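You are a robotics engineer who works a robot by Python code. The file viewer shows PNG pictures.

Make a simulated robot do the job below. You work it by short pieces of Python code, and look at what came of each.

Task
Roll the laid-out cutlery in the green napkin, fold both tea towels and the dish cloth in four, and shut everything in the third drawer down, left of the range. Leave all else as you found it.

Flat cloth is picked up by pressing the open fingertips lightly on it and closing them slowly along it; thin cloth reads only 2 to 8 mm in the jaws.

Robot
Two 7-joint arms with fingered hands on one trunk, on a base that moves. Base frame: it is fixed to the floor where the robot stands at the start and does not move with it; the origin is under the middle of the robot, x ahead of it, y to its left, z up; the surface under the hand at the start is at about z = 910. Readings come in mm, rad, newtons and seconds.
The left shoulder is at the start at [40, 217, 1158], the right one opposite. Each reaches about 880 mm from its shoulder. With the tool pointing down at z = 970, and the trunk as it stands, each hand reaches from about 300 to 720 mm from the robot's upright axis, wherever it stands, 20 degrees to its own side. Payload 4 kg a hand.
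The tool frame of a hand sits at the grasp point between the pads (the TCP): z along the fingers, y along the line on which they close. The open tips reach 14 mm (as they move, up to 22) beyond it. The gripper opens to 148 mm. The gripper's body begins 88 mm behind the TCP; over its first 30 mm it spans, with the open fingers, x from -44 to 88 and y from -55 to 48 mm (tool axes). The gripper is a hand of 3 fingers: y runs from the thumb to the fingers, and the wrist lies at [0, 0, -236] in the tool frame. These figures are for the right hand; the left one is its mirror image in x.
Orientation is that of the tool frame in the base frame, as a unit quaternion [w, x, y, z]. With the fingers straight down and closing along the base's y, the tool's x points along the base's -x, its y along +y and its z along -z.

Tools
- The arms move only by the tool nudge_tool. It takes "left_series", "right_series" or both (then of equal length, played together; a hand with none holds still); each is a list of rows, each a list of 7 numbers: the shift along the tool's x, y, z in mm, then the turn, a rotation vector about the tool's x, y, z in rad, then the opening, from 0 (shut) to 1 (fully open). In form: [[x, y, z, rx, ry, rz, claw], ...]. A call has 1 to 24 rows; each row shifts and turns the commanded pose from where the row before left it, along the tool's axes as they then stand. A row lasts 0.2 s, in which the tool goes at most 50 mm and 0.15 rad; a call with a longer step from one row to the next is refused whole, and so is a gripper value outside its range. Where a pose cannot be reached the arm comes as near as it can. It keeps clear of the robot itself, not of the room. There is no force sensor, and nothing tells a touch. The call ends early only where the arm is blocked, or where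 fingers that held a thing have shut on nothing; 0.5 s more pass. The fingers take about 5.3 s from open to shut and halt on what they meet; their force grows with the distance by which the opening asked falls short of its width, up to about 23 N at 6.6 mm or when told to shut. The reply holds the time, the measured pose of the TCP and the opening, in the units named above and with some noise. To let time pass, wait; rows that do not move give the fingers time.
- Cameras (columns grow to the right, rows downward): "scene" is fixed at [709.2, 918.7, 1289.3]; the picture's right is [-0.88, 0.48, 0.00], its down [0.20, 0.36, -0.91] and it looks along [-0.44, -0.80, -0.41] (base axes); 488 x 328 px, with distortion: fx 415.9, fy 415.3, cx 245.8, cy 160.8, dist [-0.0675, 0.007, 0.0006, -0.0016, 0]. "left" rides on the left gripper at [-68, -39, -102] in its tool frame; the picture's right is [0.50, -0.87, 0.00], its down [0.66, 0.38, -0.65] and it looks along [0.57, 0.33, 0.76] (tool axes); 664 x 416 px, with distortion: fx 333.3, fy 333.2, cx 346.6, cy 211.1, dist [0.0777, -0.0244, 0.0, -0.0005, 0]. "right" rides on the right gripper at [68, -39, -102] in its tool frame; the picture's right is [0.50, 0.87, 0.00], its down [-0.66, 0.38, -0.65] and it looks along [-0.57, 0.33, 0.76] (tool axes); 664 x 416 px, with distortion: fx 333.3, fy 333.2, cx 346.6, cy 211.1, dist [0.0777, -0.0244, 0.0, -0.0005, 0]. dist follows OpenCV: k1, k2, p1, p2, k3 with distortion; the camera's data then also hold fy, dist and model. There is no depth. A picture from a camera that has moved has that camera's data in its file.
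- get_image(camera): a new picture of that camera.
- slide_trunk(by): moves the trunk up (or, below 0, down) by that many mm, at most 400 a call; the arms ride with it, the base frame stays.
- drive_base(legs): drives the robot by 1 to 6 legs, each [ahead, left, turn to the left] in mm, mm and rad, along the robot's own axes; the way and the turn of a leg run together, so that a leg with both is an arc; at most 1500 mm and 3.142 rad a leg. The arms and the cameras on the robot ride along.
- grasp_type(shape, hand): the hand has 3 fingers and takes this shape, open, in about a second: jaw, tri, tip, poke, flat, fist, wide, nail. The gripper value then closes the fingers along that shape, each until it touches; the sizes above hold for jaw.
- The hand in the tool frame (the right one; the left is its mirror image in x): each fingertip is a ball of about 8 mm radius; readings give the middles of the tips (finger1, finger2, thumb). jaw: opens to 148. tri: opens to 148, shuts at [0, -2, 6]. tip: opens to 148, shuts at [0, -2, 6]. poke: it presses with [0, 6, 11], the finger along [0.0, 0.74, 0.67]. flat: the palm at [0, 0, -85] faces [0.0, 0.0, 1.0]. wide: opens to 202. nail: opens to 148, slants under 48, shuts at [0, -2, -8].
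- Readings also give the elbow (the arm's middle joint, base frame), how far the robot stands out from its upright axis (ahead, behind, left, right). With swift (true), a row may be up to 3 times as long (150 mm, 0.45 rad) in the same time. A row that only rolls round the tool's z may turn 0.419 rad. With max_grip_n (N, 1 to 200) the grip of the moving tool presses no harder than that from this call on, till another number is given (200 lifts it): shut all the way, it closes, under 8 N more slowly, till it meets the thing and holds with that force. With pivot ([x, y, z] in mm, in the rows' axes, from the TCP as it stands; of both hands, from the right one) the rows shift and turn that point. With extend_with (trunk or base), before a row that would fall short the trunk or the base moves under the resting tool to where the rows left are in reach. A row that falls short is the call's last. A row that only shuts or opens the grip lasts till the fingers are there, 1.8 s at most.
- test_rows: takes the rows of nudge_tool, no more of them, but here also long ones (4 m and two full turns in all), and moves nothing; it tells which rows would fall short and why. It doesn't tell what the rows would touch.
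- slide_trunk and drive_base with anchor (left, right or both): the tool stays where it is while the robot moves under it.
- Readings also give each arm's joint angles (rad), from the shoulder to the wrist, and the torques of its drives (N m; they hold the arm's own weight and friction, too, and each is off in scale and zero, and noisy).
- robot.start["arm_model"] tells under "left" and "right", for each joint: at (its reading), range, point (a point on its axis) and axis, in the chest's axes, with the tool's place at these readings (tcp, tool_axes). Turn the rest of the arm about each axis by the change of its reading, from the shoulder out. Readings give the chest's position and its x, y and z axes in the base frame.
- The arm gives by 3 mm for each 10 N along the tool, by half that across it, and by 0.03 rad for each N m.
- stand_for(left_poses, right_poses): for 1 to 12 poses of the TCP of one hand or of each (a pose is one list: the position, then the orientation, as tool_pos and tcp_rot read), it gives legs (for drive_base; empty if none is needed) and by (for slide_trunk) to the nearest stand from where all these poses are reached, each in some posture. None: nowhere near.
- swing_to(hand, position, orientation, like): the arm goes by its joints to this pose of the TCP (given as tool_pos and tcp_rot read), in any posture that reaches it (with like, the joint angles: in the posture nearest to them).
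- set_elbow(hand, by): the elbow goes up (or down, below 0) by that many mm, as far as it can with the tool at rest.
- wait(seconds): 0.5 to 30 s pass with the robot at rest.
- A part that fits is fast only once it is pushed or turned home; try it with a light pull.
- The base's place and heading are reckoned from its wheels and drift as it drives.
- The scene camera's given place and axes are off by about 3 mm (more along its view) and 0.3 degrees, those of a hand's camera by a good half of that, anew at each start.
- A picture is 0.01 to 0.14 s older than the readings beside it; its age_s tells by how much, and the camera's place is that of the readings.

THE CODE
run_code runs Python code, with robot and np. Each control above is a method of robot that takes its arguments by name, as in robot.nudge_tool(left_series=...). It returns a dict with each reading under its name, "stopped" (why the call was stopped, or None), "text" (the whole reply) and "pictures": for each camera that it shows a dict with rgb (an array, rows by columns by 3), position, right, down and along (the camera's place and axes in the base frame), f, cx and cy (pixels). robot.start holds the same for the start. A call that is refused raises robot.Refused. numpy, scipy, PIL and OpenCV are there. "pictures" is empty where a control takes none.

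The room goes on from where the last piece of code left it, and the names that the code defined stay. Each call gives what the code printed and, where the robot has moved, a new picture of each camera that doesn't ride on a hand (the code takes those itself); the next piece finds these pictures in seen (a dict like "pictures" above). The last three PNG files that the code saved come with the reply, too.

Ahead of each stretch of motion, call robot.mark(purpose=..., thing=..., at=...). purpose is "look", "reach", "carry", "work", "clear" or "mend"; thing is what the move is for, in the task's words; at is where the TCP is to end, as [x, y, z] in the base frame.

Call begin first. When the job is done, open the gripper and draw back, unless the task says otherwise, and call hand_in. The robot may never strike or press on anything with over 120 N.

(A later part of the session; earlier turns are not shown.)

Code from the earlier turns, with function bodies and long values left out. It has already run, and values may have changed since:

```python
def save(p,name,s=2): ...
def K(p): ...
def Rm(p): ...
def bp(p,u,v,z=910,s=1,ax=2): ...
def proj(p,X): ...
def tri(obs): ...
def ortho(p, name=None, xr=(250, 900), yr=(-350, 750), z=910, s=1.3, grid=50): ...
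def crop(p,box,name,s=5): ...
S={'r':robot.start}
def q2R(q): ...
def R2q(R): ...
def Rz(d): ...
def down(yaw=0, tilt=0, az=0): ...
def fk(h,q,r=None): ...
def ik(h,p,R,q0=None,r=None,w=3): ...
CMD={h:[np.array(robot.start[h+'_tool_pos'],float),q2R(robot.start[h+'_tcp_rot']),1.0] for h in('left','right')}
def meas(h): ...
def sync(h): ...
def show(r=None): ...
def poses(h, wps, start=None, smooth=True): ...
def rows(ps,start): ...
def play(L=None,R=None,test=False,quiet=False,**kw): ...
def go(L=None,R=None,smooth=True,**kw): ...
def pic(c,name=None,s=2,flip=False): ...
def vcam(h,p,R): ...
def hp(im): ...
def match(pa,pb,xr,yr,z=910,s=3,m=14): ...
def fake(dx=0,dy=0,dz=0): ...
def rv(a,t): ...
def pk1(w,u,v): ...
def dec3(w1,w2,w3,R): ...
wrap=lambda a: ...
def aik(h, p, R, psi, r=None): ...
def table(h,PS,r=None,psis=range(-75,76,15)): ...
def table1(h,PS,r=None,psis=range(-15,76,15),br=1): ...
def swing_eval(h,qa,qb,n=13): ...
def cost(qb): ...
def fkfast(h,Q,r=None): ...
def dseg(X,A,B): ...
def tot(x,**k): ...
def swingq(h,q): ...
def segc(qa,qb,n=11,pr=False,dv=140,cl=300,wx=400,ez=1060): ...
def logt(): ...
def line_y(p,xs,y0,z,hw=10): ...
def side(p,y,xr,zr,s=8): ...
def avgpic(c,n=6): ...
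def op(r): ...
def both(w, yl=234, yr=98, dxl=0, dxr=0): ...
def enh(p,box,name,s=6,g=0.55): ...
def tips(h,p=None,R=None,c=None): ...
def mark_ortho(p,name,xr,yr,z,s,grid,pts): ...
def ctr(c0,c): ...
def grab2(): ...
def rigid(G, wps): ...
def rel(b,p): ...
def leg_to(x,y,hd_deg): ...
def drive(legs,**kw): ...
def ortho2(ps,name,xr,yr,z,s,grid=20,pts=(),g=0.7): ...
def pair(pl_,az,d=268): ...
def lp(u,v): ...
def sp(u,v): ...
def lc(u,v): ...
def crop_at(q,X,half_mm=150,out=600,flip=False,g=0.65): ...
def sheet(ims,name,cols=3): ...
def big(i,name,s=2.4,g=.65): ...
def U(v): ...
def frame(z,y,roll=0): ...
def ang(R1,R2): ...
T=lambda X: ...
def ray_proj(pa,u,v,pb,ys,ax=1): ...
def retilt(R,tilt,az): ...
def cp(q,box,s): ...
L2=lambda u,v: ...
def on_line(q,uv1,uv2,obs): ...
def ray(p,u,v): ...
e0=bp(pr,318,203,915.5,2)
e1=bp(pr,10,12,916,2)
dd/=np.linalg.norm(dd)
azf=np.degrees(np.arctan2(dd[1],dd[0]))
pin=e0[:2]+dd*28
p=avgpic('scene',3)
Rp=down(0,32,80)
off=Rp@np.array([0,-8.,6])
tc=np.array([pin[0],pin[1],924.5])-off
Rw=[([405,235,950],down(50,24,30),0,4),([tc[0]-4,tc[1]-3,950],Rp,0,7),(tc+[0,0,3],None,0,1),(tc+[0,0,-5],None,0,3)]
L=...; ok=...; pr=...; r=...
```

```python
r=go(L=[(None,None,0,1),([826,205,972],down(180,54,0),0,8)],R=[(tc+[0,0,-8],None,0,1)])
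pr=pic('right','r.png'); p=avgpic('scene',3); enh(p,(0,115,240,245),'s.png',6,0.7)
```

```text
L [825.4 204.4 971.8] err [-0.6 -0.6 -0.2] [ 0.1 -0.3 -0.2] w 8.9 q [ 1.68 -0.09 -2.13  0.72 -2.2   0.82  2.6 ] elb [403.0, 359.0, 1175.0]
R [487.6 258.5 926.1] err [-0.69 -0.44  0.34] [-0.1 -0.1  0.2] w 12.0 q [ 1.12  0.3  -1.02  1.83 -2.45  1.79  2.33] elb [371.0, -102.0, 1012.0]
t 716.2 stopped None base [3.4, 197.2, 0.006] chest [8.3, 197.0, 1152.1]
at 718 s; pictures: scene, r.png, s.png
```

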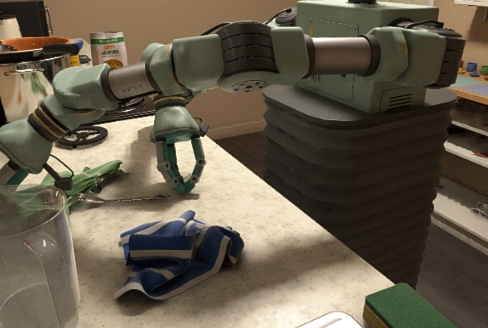

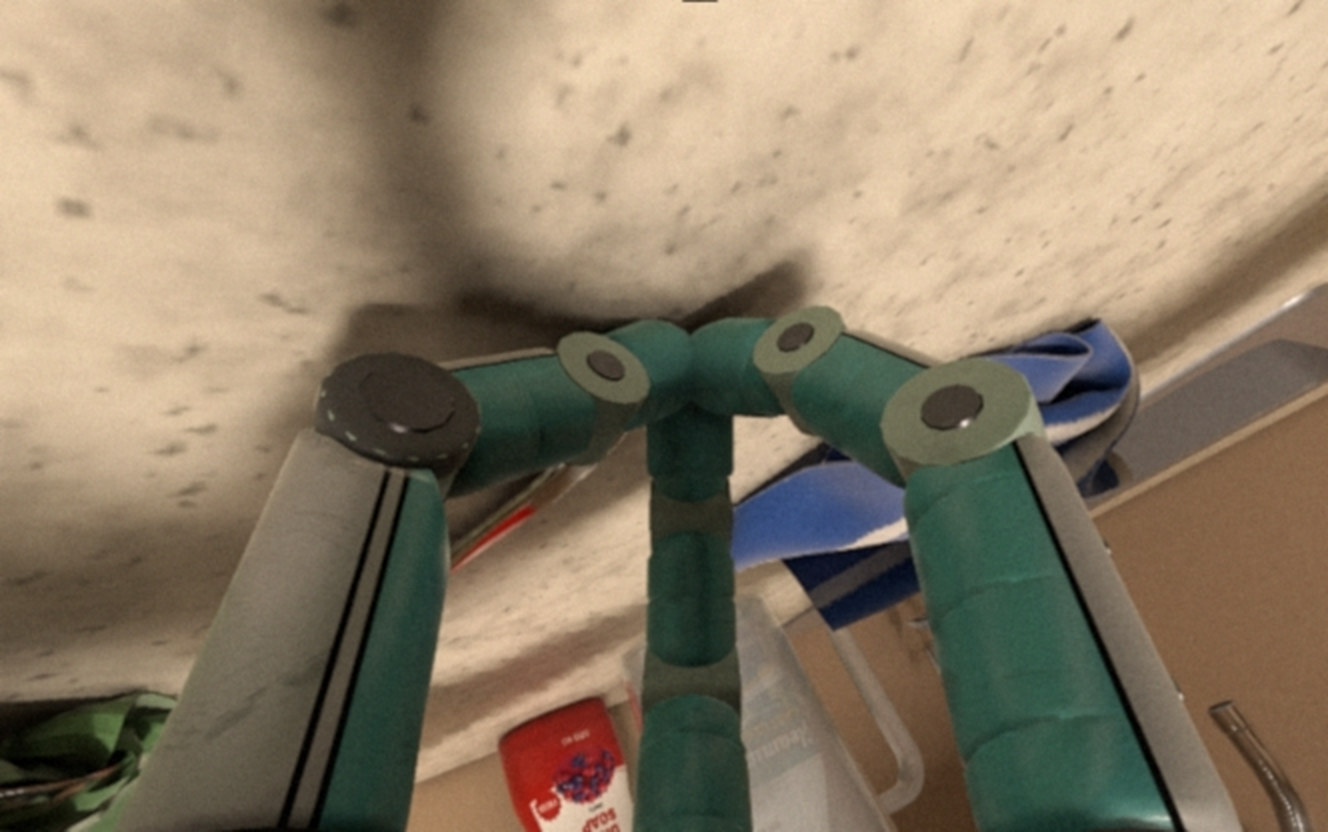

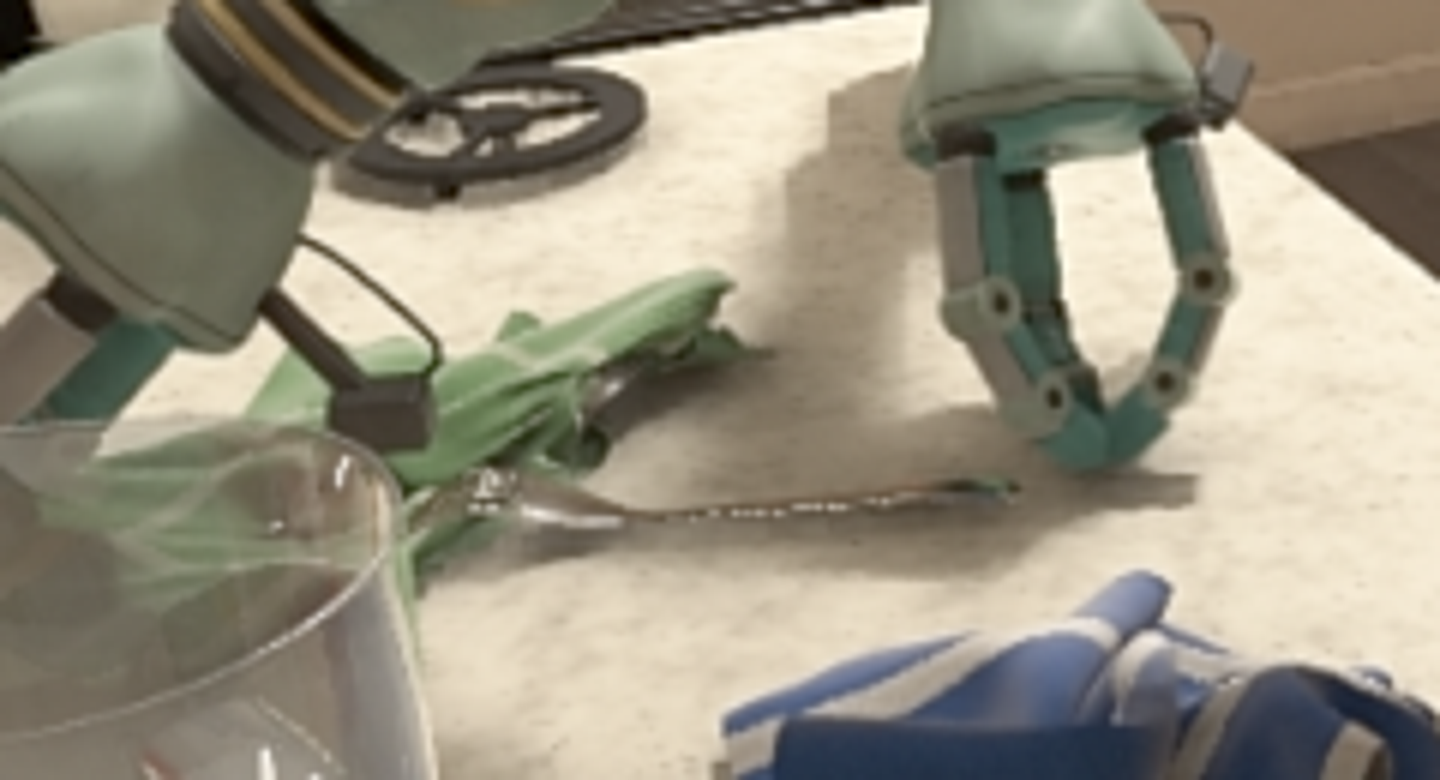

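```python
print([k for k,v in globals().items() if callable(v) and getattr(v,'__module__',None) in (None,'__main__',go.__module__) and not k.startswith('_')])
L=[([790,250,975],down(180,38,-10),0,3),([672,325,968],down(180,20,-70),0,6)]
R=[([484,245,965],down(5,26,75),0,3),([480,170,1000],down(50,5,30),0.1,6)]
r=go(L=L,R=R,test=True); ok='every row' in r['text']
if ok:
    r=go(L=L,R=R)
    r=robot.set_elbow(hand='right',by=220); S['r']=r; show()
pl=pic('left','l.png'); pr=pic('right','r.png')
```

```text
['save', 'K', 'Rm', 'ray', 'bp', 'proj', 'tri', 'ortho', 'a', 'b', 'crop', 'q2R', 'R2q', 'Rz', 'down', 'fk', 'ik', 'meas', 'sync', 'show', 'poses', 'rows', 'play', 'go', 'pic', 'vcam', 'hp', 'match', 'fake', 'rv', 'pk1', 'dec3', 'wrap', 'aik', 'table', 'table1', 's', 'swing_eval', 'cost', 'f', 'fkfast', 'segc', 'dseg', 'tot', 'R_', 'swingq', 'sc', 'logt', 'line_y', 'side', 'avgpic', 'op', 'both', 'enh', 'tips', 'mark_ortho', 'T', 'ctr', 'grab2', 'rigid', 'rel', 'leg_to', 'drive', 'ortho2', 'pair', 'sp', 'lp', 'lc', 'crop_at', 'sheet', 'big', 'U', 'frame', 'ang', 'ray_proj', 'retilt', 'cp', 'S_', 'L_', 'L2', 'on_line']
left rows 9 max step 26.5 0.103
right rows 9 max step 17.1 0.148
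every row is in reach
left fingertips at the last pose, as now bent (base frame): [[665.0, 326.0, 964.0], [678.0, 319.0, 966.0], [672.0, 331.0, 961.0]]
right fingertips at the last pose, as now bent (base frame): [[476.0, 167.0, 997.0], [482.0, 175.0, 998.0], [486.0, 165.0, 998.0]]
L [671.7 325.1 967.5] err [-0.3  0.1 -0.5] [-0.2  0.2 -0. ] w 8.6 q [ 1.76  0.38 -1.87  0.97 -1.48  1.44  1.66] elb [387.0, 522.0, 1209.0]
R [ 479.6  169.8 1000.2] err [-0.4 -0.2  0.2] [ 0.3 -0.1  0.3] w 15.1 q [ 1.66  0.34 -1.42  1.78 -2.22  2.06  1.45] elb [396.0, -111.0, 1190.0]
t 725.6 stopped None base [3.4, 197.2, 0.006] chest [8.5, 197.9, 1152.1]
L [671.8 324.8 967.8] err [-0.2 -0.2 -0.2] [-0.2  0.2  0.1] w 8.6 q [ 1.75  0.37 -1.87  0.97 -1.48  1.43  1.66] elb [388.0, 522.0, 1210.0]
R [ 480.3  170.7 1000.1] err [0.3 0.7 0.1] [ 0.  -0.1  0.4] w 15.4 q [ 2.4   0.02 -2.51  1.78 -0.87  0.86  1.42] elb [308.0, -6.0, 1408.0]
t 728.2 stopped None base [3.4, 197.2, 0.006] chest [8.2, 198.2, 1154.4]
at 729 s; pictures: scene, l.png, r.png
```

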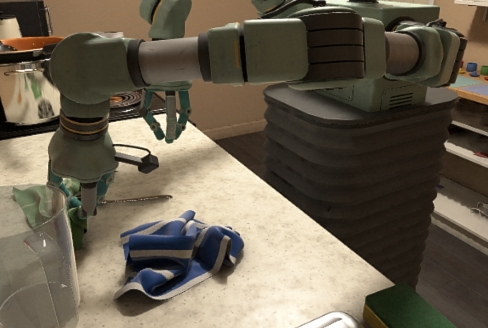

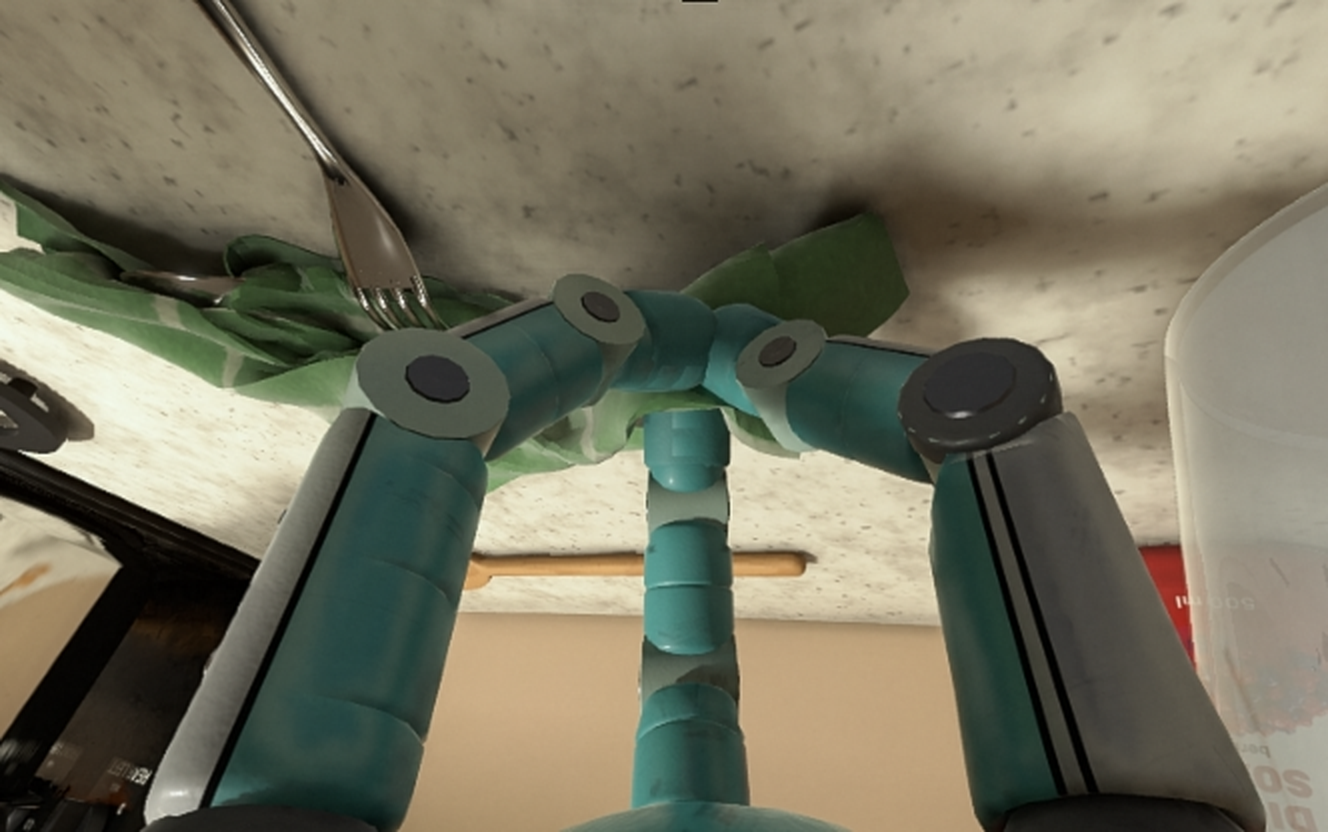

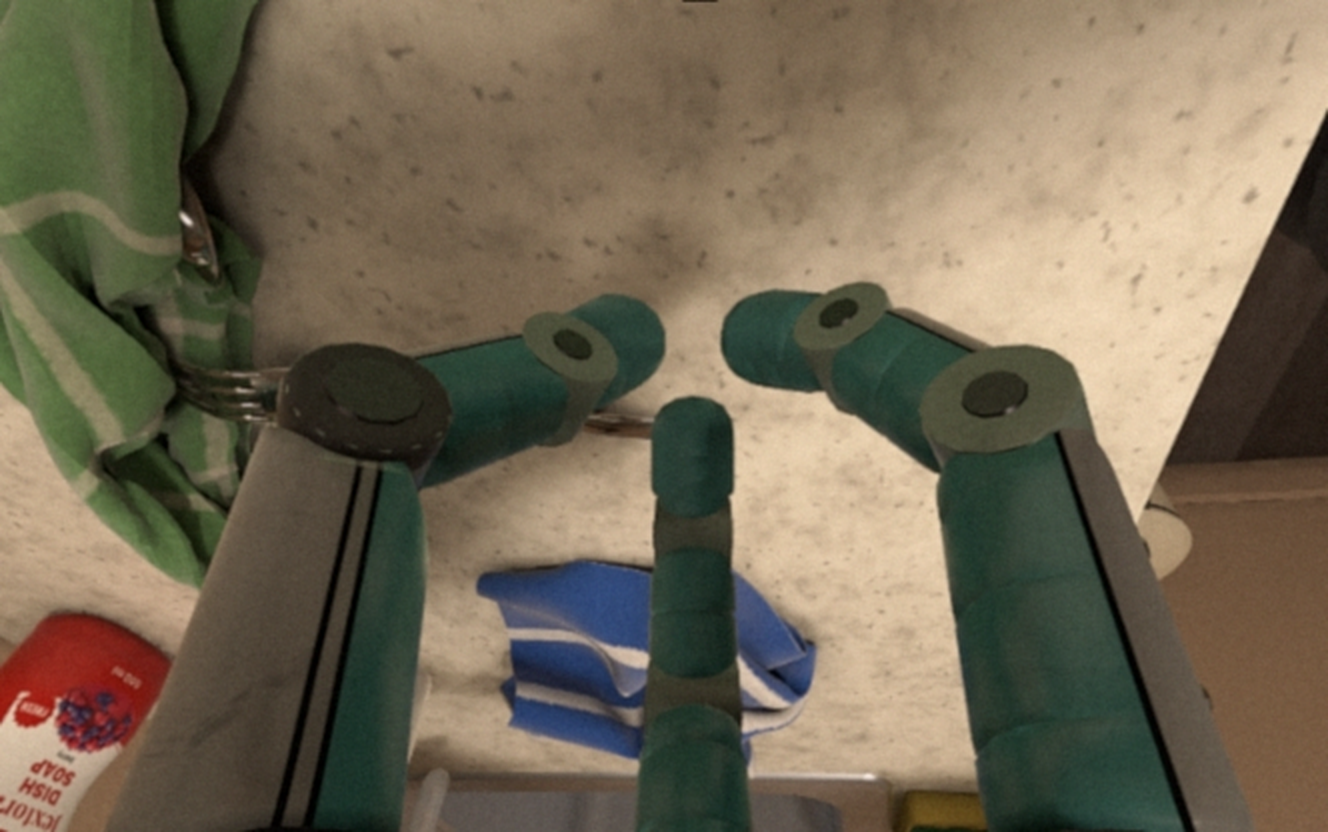

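```python
r=robot.grasp_type(shape='nail',hand='right'); S['r']=r; CMD['right'][2]=1.0
print([bp(pl,*uv,916,2).round(1) for uv in [(215,0),(270,85),(325,160)]])
R=[([570,232,975],down(166,0,0),0.30,10)]
r=go(R=R,test=True,swift=True); ok='every row' in r['text']
if ok: r=go(R=R,swift=True)
print(r['right_fingertips'])
pl=pic('left','l.png'); pr=avgpic('right',3); save(pr,'r.png',2)
```

```text
[array([586.5, 243.5, 916. ]), array([602.5, 235.9, 916. ]), array([620.4, 229.5, 916. ])]
right rows 10 max step 11.2 0.203
every row is in reach
right fingertips at the last pose, as now bent (base frame): [[629.0, 175.0, 969.0], [491.0, 209.0, 969.0], [590.0, 311.0, 969.0]]
L [671.8 325.  967.9] err [-0.2  0.  -0.1] [-0.2  0.1  0.1] w 8.6 q [ 1.75  0.38 -1.87  0.97 -1.48  1.43  1.67] elb [387.0, 522.0, 1210.0]
R [570.2 232.  975.4] err [0.2 0.  0.4] [ 0.5 -0.1 -0. ] w 42.2 q [ 1.97 -0.05 -2.16  1.11 -1.34  1.49 -0.82] elb [384.0, 26.0, 1282.0]
t 735.9 stopped None base [3.4, 197.2, 0.006] chest [8.7, 198.5, 1153.8]
[[25.6, 15.3, -8.0], [-26.2, 16.0, -8.7], [0.2, -30.5, -8.5]]
at 738 s; pictures: scene, l.png, r.png
```

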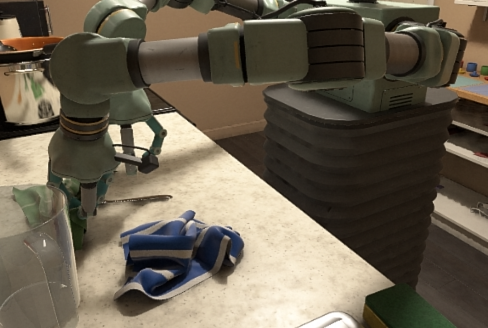

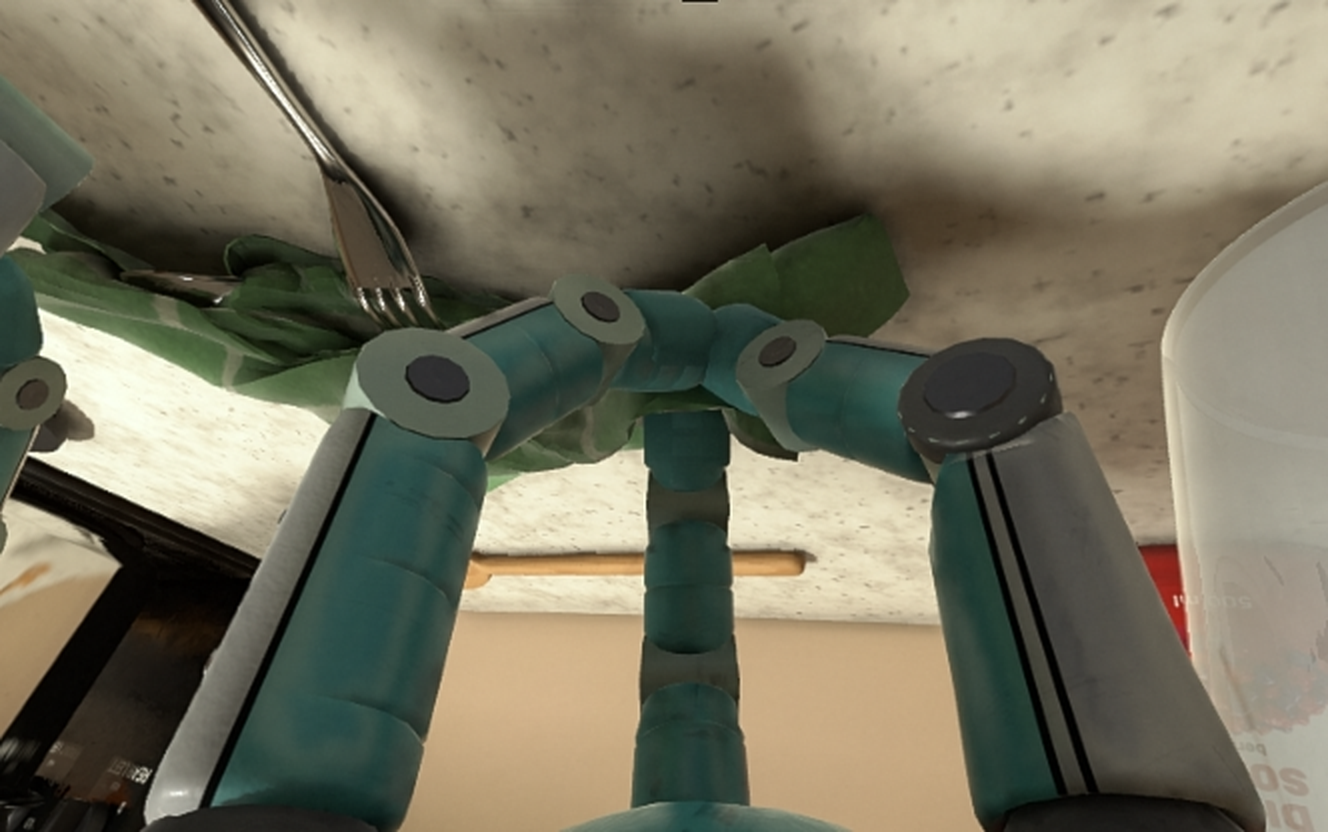

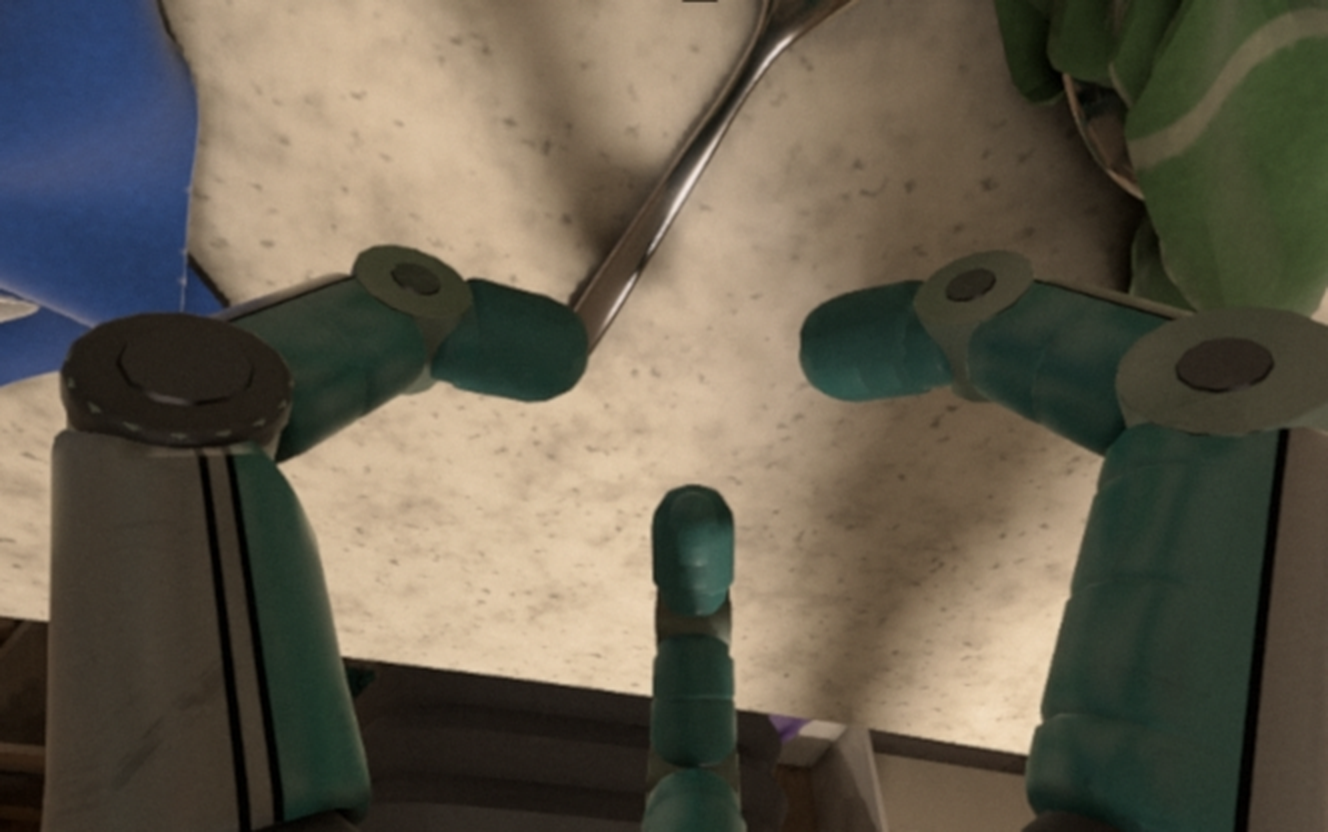

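```python
e0=bp(pr,592,320,916,2); e1=bp(pr,755,65,915.5,2); print(e0,e1)
dd=(e1-e0)[:2]; dd/=np.linalg.norm(dd); azf=np.degrees(np.arctan2(dd[1],dd[0])); print(azf)
g=e0[:2]+dd*(587-e0[0])/dd[0]; Rp=down(180+azf,0,0); tc=np.array([g[0],g[1],0])+Rp@np.array([0,4.,0]); print(g,tc)
r=go(R=[([tc[0],tc[1],935],Rp,0.20,4),([tc[0],tc[1],912.0],None,0.20,4)])
print(r['right_fingertips'])
pr=pic('right','r0.png')
r=go(R=[(None,None,0,1)],max_grip_n=7); print(r['right_fingertips'])
pl=pic('left','l.png'); pr=pic('right','r.png')
```

```text
[539.77 253.42 916.  ] [612.71 230.66 915.5 ]
-17.328091014659375
[587.   238.68] [585.81 234.86   0.  ]
L [671.9 325.1 967.9] err [-0.1  0.1 -0.1] [-0.2  0.1  0.1] w 8.6 q [ 1.76  0.38 -1.87  0.97 -1.48  1.43  1.67] elb [387.0, 522.0, 1210.0]
R [585.9 235.  912. ] err [ 0.09  0.14 -0.  ] [-0.  -0.2  0.1] w 28.3 q [ 1.84 -0.09 -2.2   1.02 -1.37  1.42 -0.76] elb [396.0, 40.0, 1235.0]
t 743.7 stopped None base [3.4, 197.2, 0.006] chest [8.9, 198.6, 1153.8]
[[18.9, 10.6, -8.5], [-19.5, 10.9, -7.8], [-0.2, -21.6, -8.0]]
L [671.9 325.2 967.8] err [-0.1  0.2 -0.2] [-0.2  0.1  0.1] w 8.6 q [ 1.75  0.37 -1.87  0.97 -1.48  1.43  1.67] elb [387.0, 522.0, 1210.0]
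R [586.  235.1 912.5] err [0.19 0.24 0.5 ] [-0.  -0.2  0.1] w 5.3 q [ 1.84 -0.09 -2.2   1.02 -1.37  1.42 -0.76] elb [396.0, 40.0, 1235.0]
t 746.5 stopped None base [3.4, 197.2, 0.006] chest [8.7, 198.7, 1153.8]
[[5.9, 5.0, -6.9], [-7.8, 5.4, -8.2], [0.3, -14.6, -7.4]]
at 748 s; pictures: scene, r0.png, l.png, r.png
```

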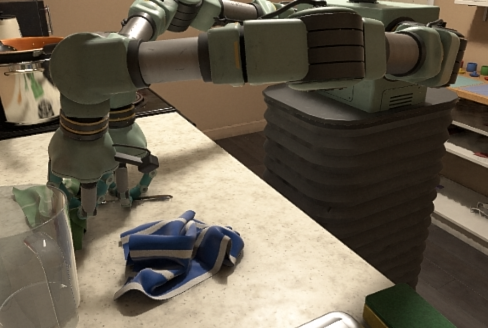

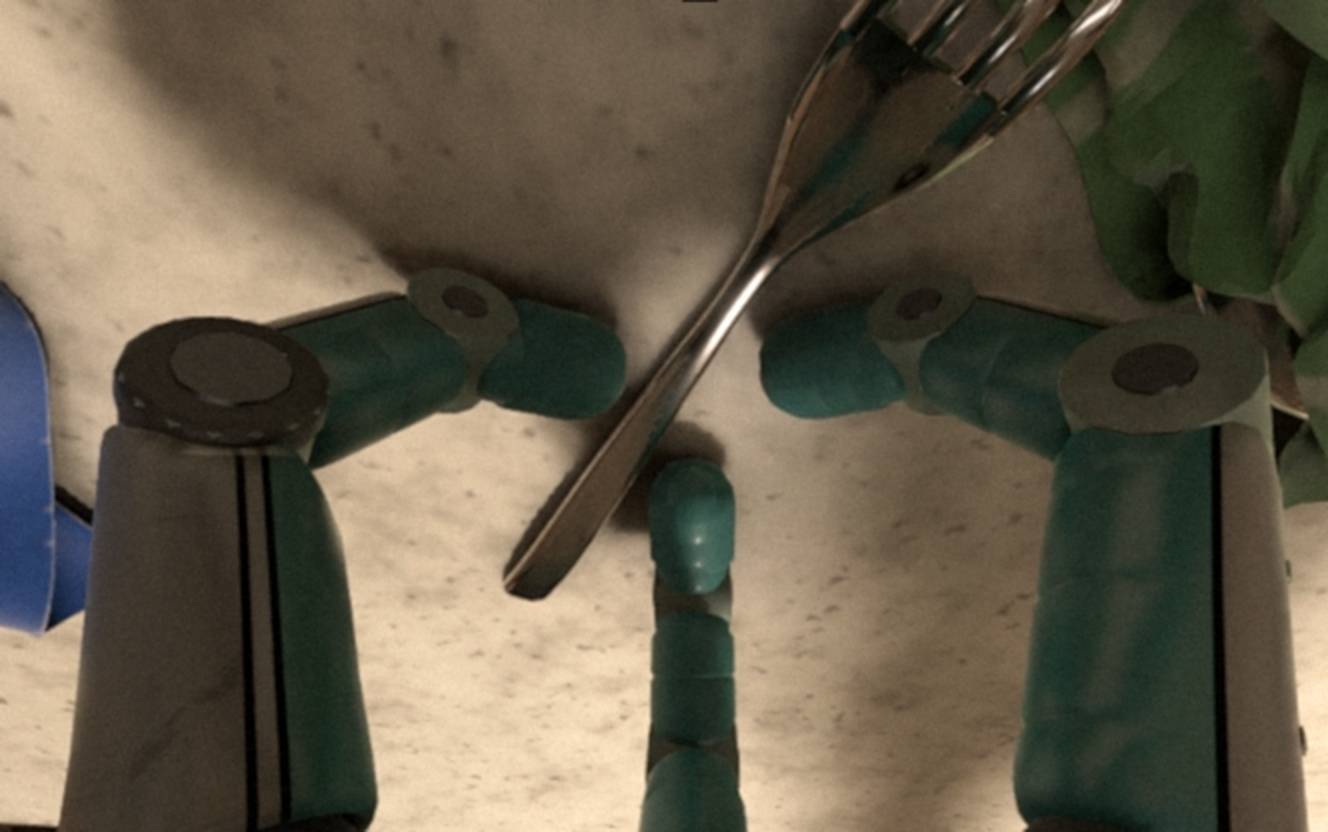

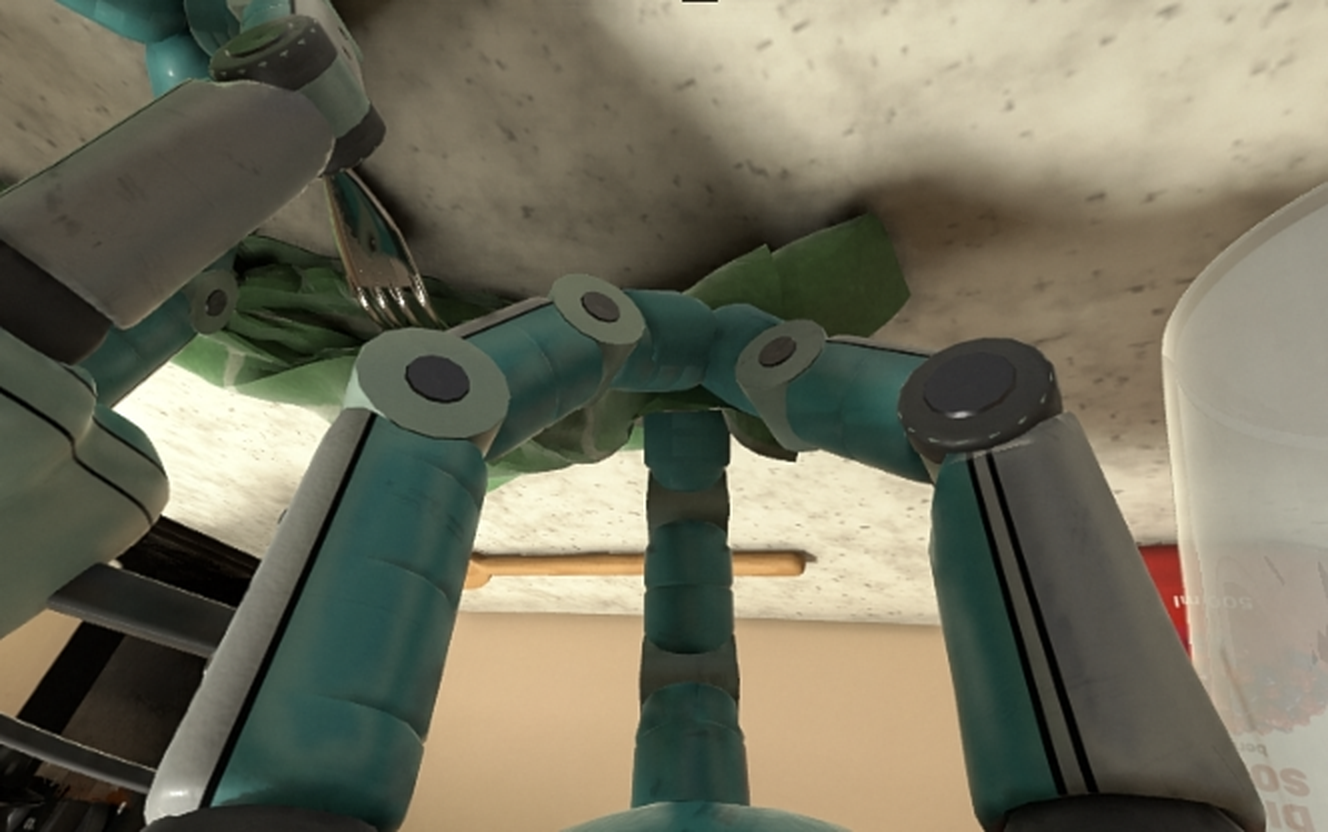

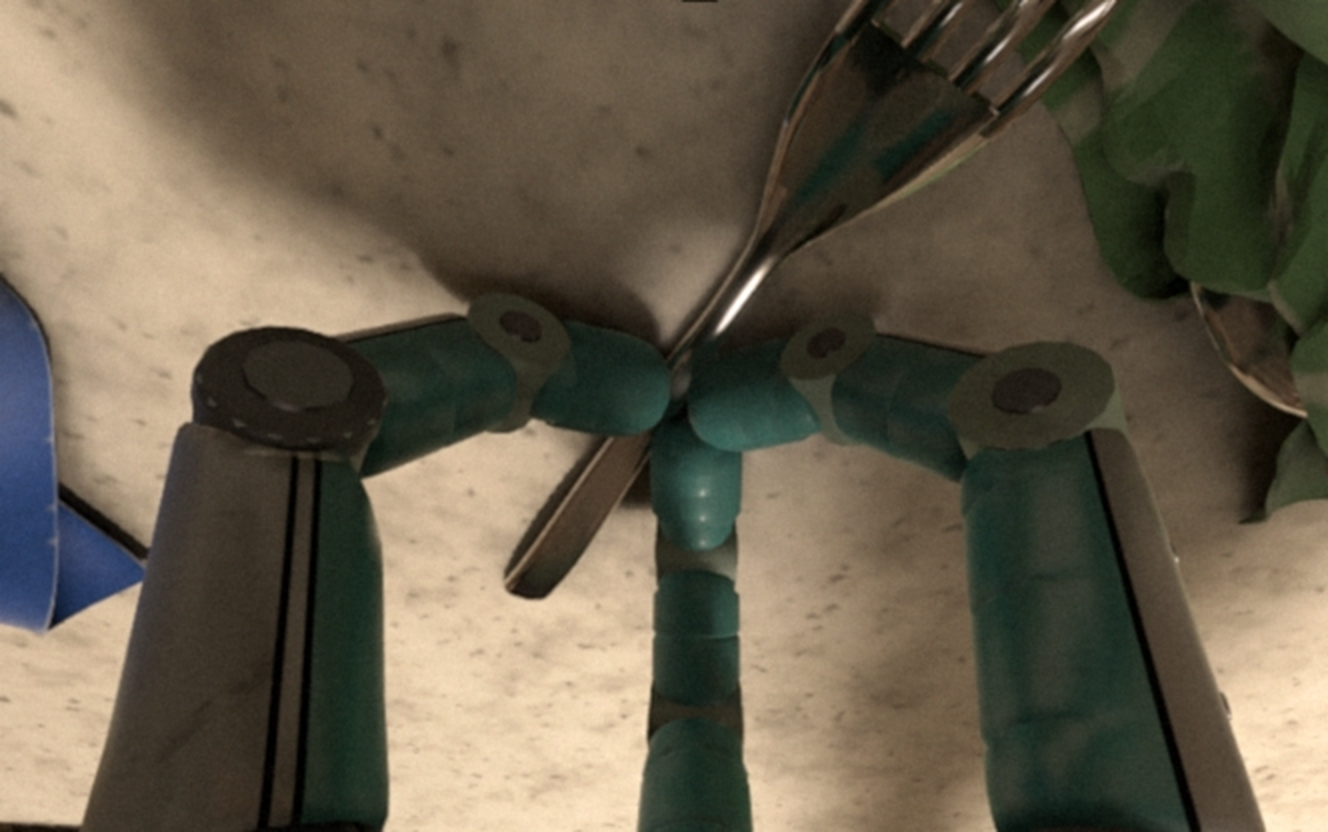

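```python
r=go(R=[([tc[0]-2,tc[1]+1,920],None,0,1),([tc[0]-10,tc[1]+3,927],None,0,1),([tc[0]-130,tc[1]+15,932],None,0,8)],
     L=[(None,None,0,3),([690,290,965],down(180,22,-40),0,7)],max_grip_n=12)
pl=pic('left','l.png'); pr=pic('right','r.png'); p=avgpic('scene',3); enh(p,(20,115,260,245),'s.png',6,0.7)
```

```text
L [689.6 289.3 965.1] err [-0.4 -0.7  0.1] [-0.1  0.1 -0.2] w 6.5 q [ 1.77  0.33 -1.89  1.11 -1.63  1.23  1.96] elb [390.0, 507.0, 1217.0]
R [455.8 248.9 931.9] err [-0.01 -0.96 -0.1 ] [0.3 0.2 0.1] w 4.6 q [ 2.03 -0.01 -2.14  1.64 -1.41  1.2  -0.22] elb [377.0, 11.0, 1302.0]
t 754.2 stopped None base [3.4, 197.2, 0.006] chest [8.4, 198.1, 1153.9]
at 754 s; pictures: scene, l.png, r.png, s.png
```

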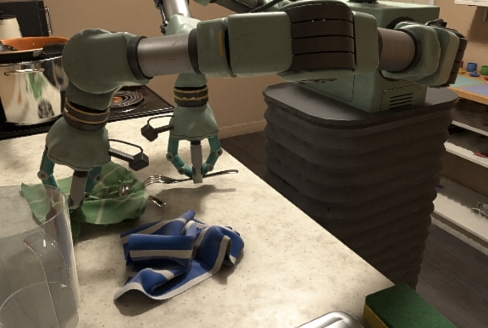

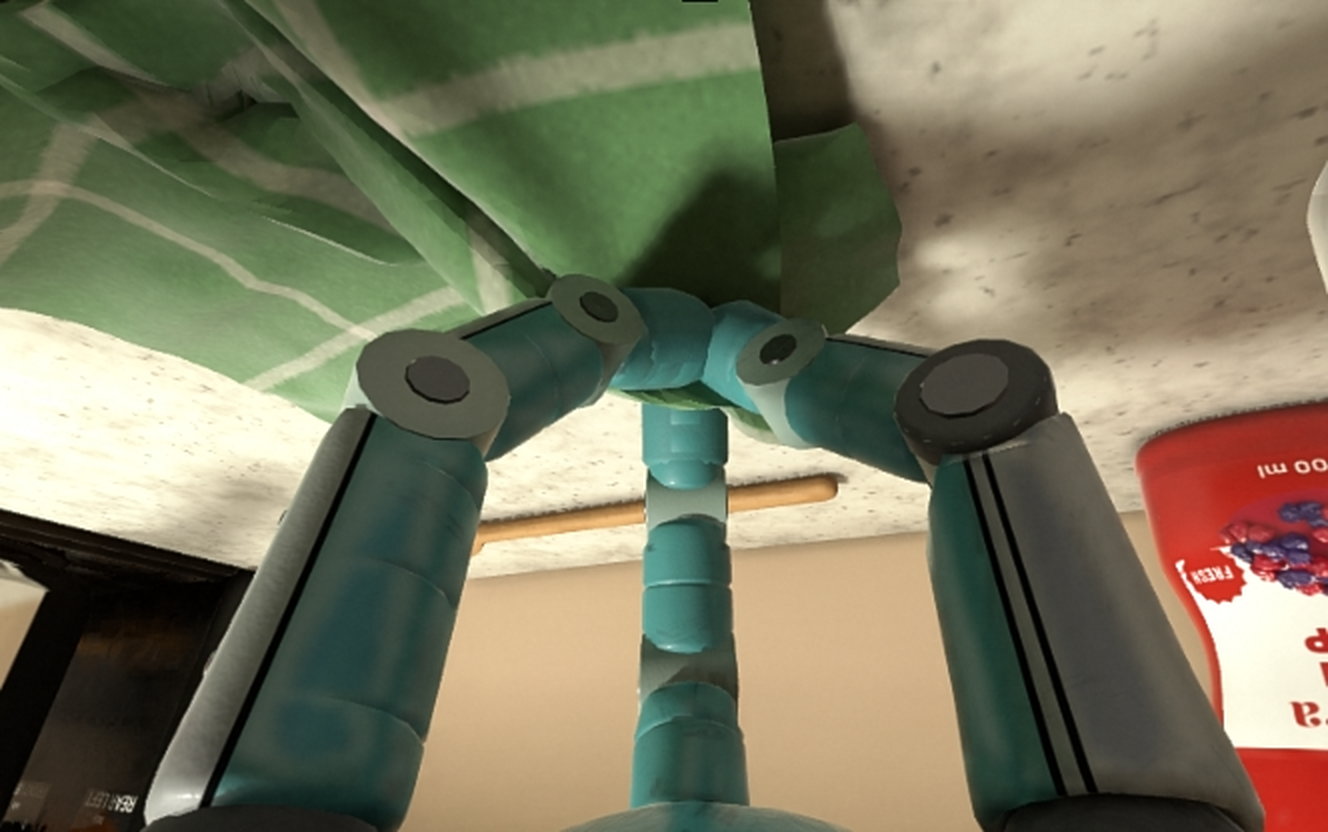

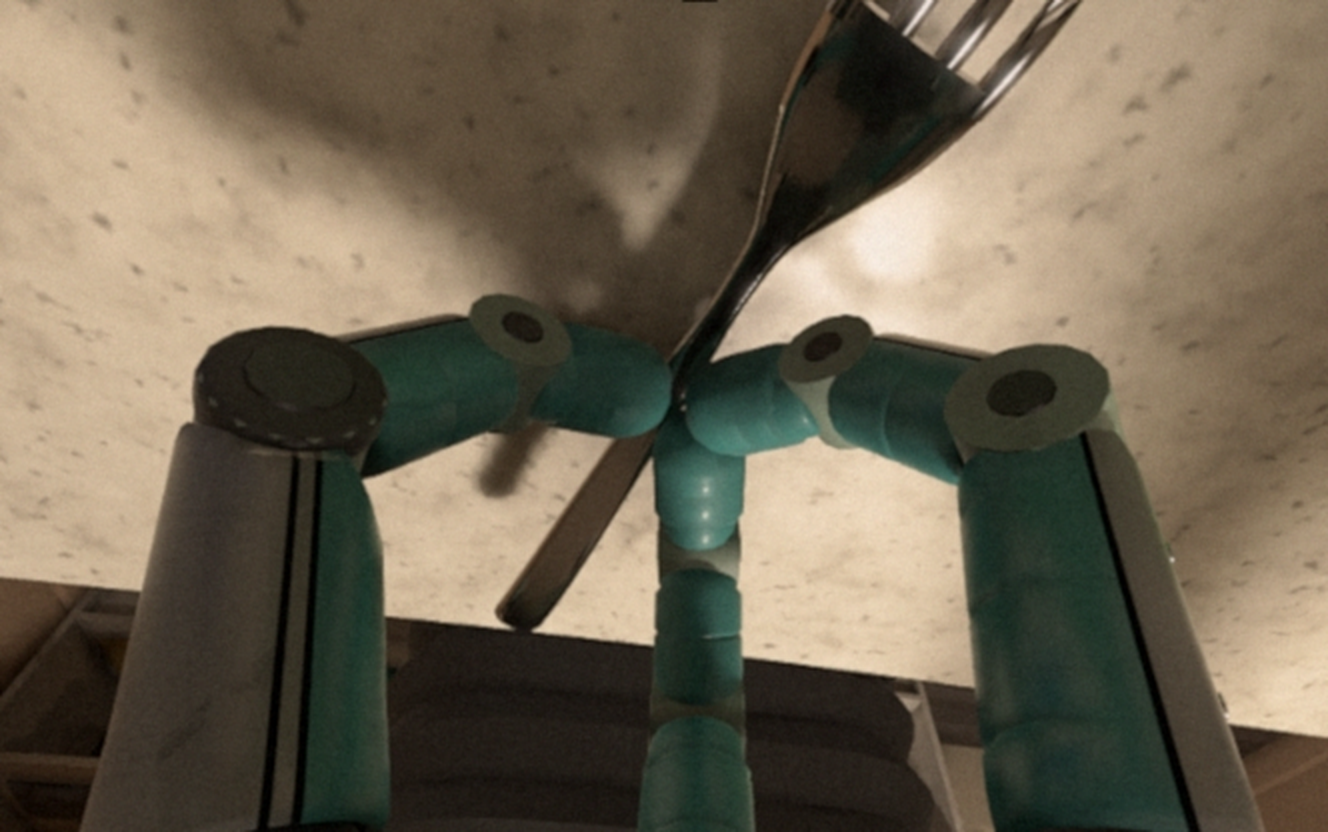

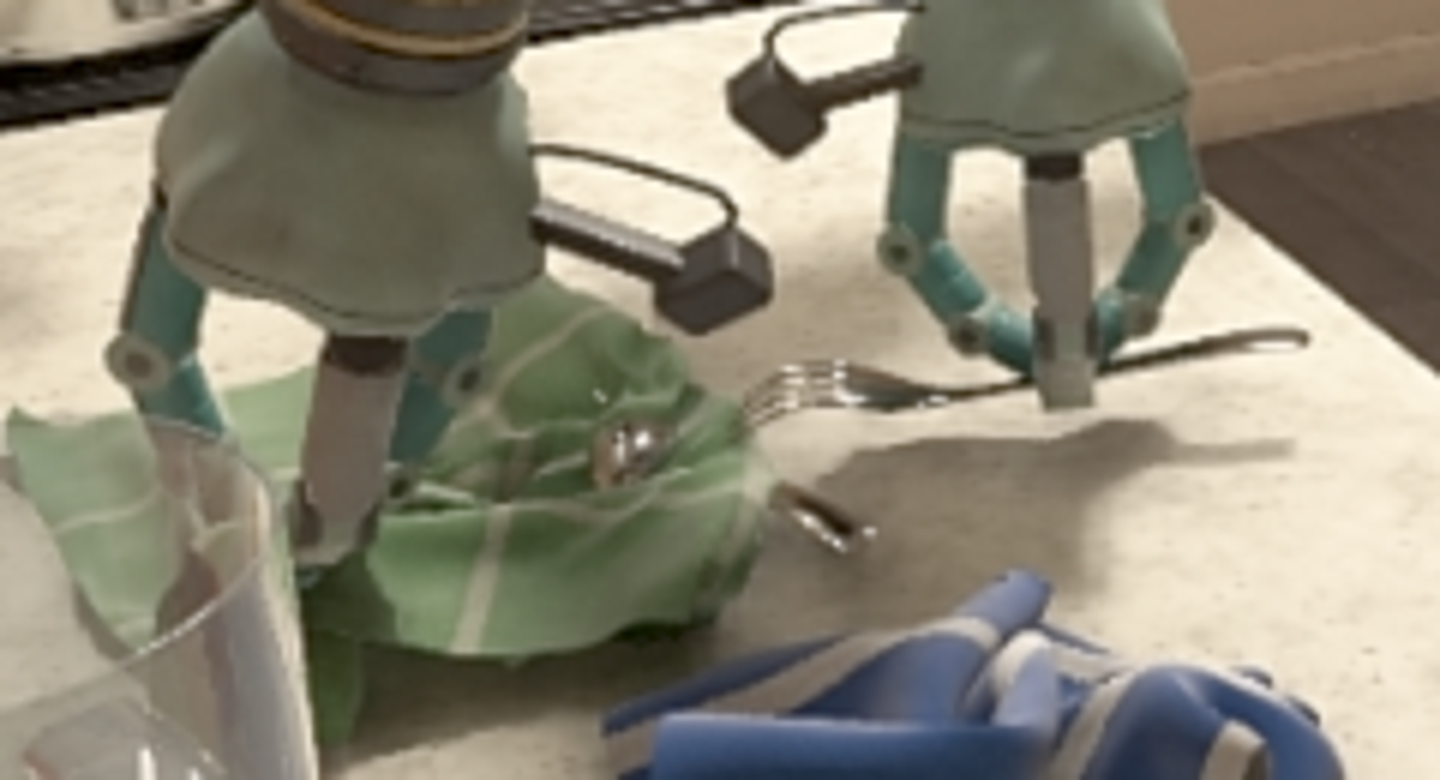

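```python
r=go(R=[([tc[0]-160,tc[1]+8,936],None,0,6)],L=[([742,282,965],down(180,30,-25),0,6)],max_grip_n=16)
p=avgpic('scene',3); enh(p,(0,115,260,245),'s.png',5,0.7); pr=pic('right','r.png')
```

```text
L [741.7 281.7 965.2] err [-0.3 -0.3  0.2] [ 0.1 -0.1 -0.1] w 6.0 q [ 1.74  0.27 -1.9   1.01 -1.74  1.07  2.04] elb [398.0, 484.0, 1205.0]
R [425.6 242.2 936.5] err [-0.21 -0.66  0.5 ] [0.1 0.2 0.1] w 1.9 q [ 2.07  0.01 -2.12  1.77 -1.43  1.17 -0.1 ] elb [372.0, 3.0, 1315.0]
t 756.5 stopped None base [3.4, 197.2, 0.006] chest [8.3, 198.3, 1153.9]
at 757 s; pictures: scene, s.png, r.png
```

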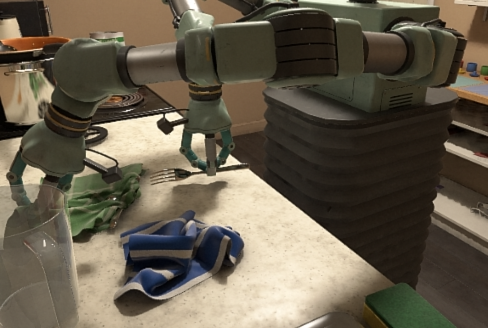

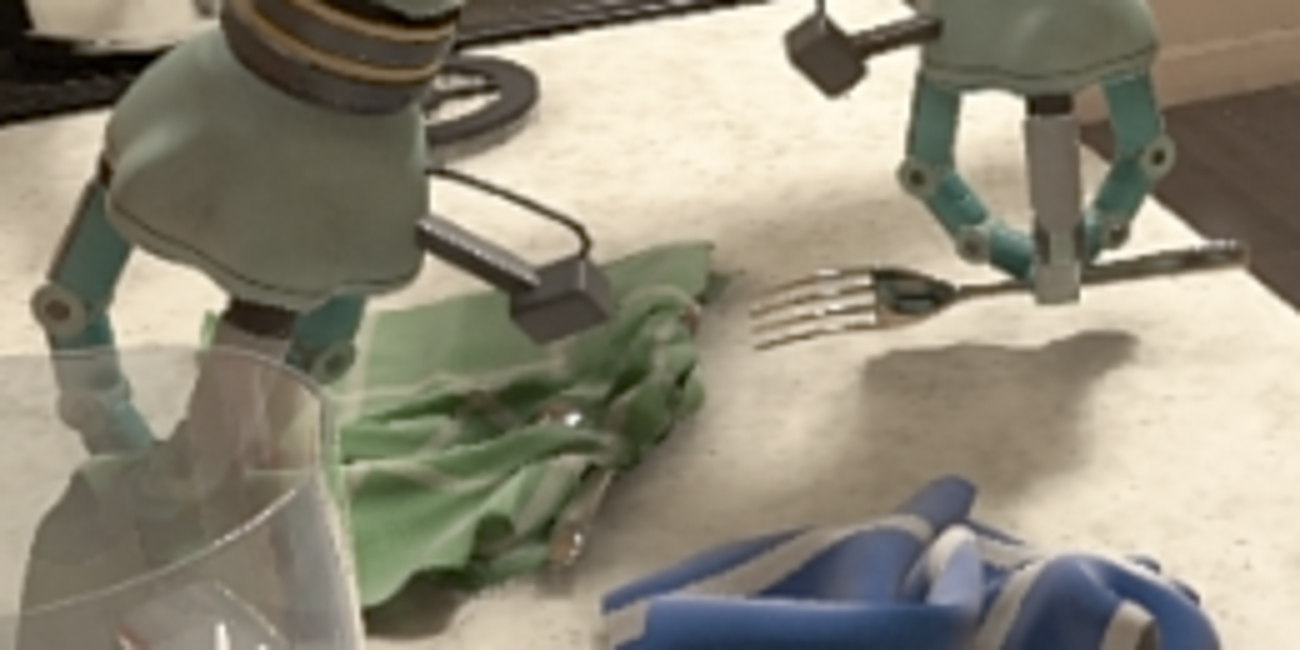

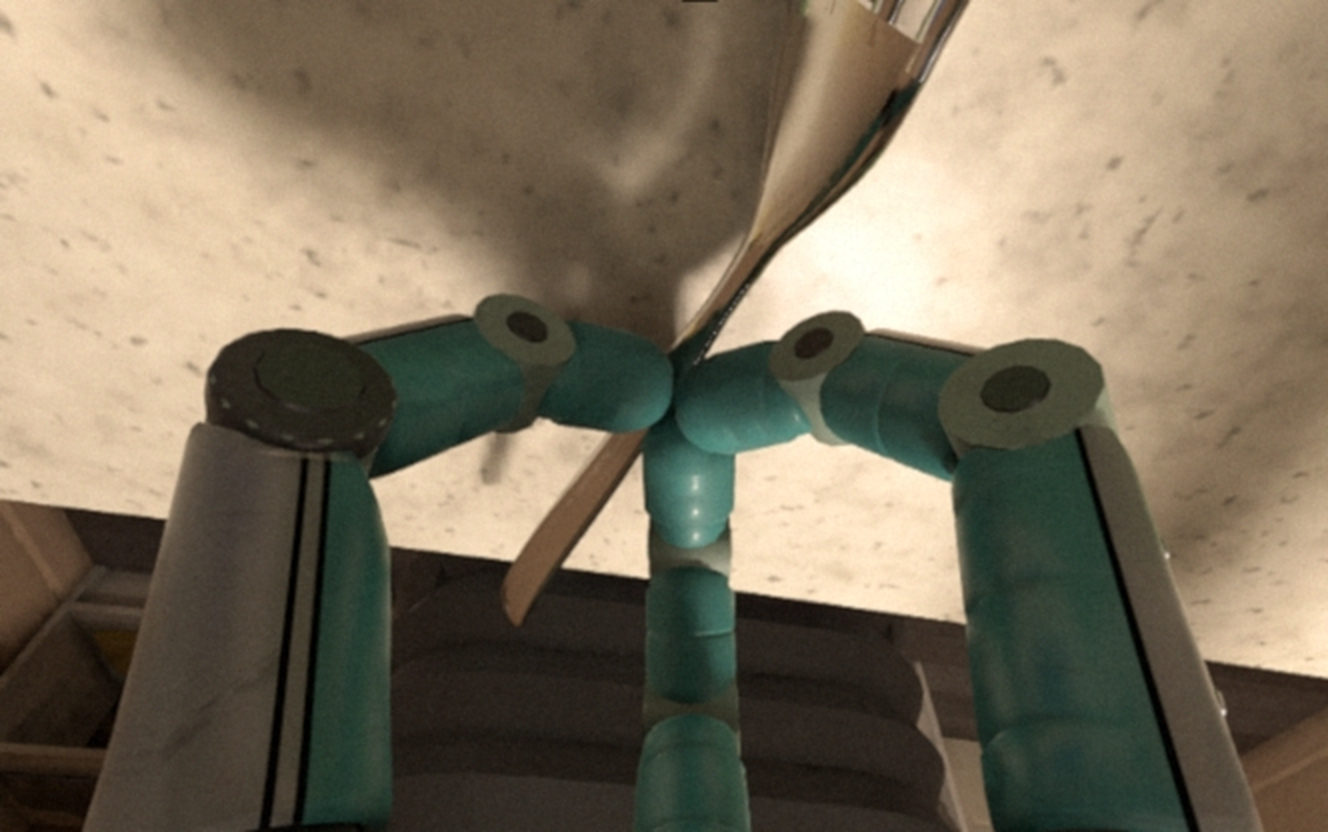

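```python
R=[([412,120,955],down(130,0,0),0,4),([400,-75,945],down(88,0,0),0,6),([400,-78,916.5],None,0,4)]
L=[([690,300,975],down(175,16,-10),0,4),([630,312,965],down(160,5,0),0,6),([622,314,942],down(155,0,0),0,4)]
r=go(L=L,R=R,test=True); ok='every row' in r['text']
if ok:
    r=go(L=L,R=R,max_grip_n=10)
    r=go(L=[(None,None,0.22,1),([625,316,1000],down(140,0,0),0.5,4)],R=[(None,None,0.16,1),([400,-76,960],None,0.25,2),([470,0,1000],down(70,0,0),0.45,2)])
pl=avgpic('left',3); save(pl,'l.png',2); pr=pic('right','r.png'); p=avgpic('scene',3); enh(p,(0,115,260,245),'s.png',5,0.7)
```

```text
left rows 14 max step 15.5 0.071
right rows 14 max step 42.2 0.143
every row is in reach
left fingertips at the last pose, as now bent (base frame): [[615.0, 319.0, 940.0], [624.0, 307.0, 938.0], [625.0, 321.0, 937.0]]
right fingertips at the last pose, as now bent (base frame): [[398.0, -83.0, 924.0], [398.0, -71.0, 925.0], [414.0, -79.0, 922.0]]
L [622.3 313.5 942.1] err [ 0.3 -0.5  0.1] [0.1 0.3 0. ] w 5.0 q [ 1.84  0.22 -2.1   1.07 -1.56  1.57  1.38] elb [394.0, 471.0, 1238.0]
R [400.3 -80.7 916.2] err [ 0.3 -2.7 -0.3] [ 0.2 -0.2  0.1] w 1.9 q [ 2.05  0.97 -2.21  2.19 -1.91  1.45  0.74] elb [254.0, -305.0, 1244.0]
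t 760.7 stopped None base [3.4, 197.2, 0.006] chest [7.6, 196.4, 1154.3]
Traceback (most recent call last):
  File "code253", line 6, in <module>
    r=go(L=[(None,None,0.22,1),([625,316,1000],down(140,0,0),0.5,4)],R=[(None,None,0.16,1),([400,-76,960],None,0.25,2),([470,0,1000],down(70,0,0),0.45,2)])
  File "code4", line 81, in go
    return play(poses('left',L,smooth=smooth) if L else None,poses('right',R,smooth=smooth) if R else None,**kw)
  File "code4", line 71, in play
    assert np.linalg.norm(a[:,:3],axis=1).max()<=50 and (np.linalg.norm(a[~roll,3:6],axis=1)<=0.15).all(),('too long',h,np.linalg.norm(a[:,:3],axis=1),np.linalg.norm(a[:,3:6],axis=1))
           ^^^^^^^^^^^^^^^^^^^^^^^^^^^^^^^^^^^^^^^^^^^^^^^^^^^^^^^^^^^^^^^^^^^^^^^^^^^^^^^^^^^^^^^^^^^^^^
AssertionError: ('too long', 'right', array([ 0.  , 16.55, 27.  , 38.59, 73.25]), array([0.  , 0.  , 0.  , 0.16, 0.16]))
at 761 s; pictures: scene
```

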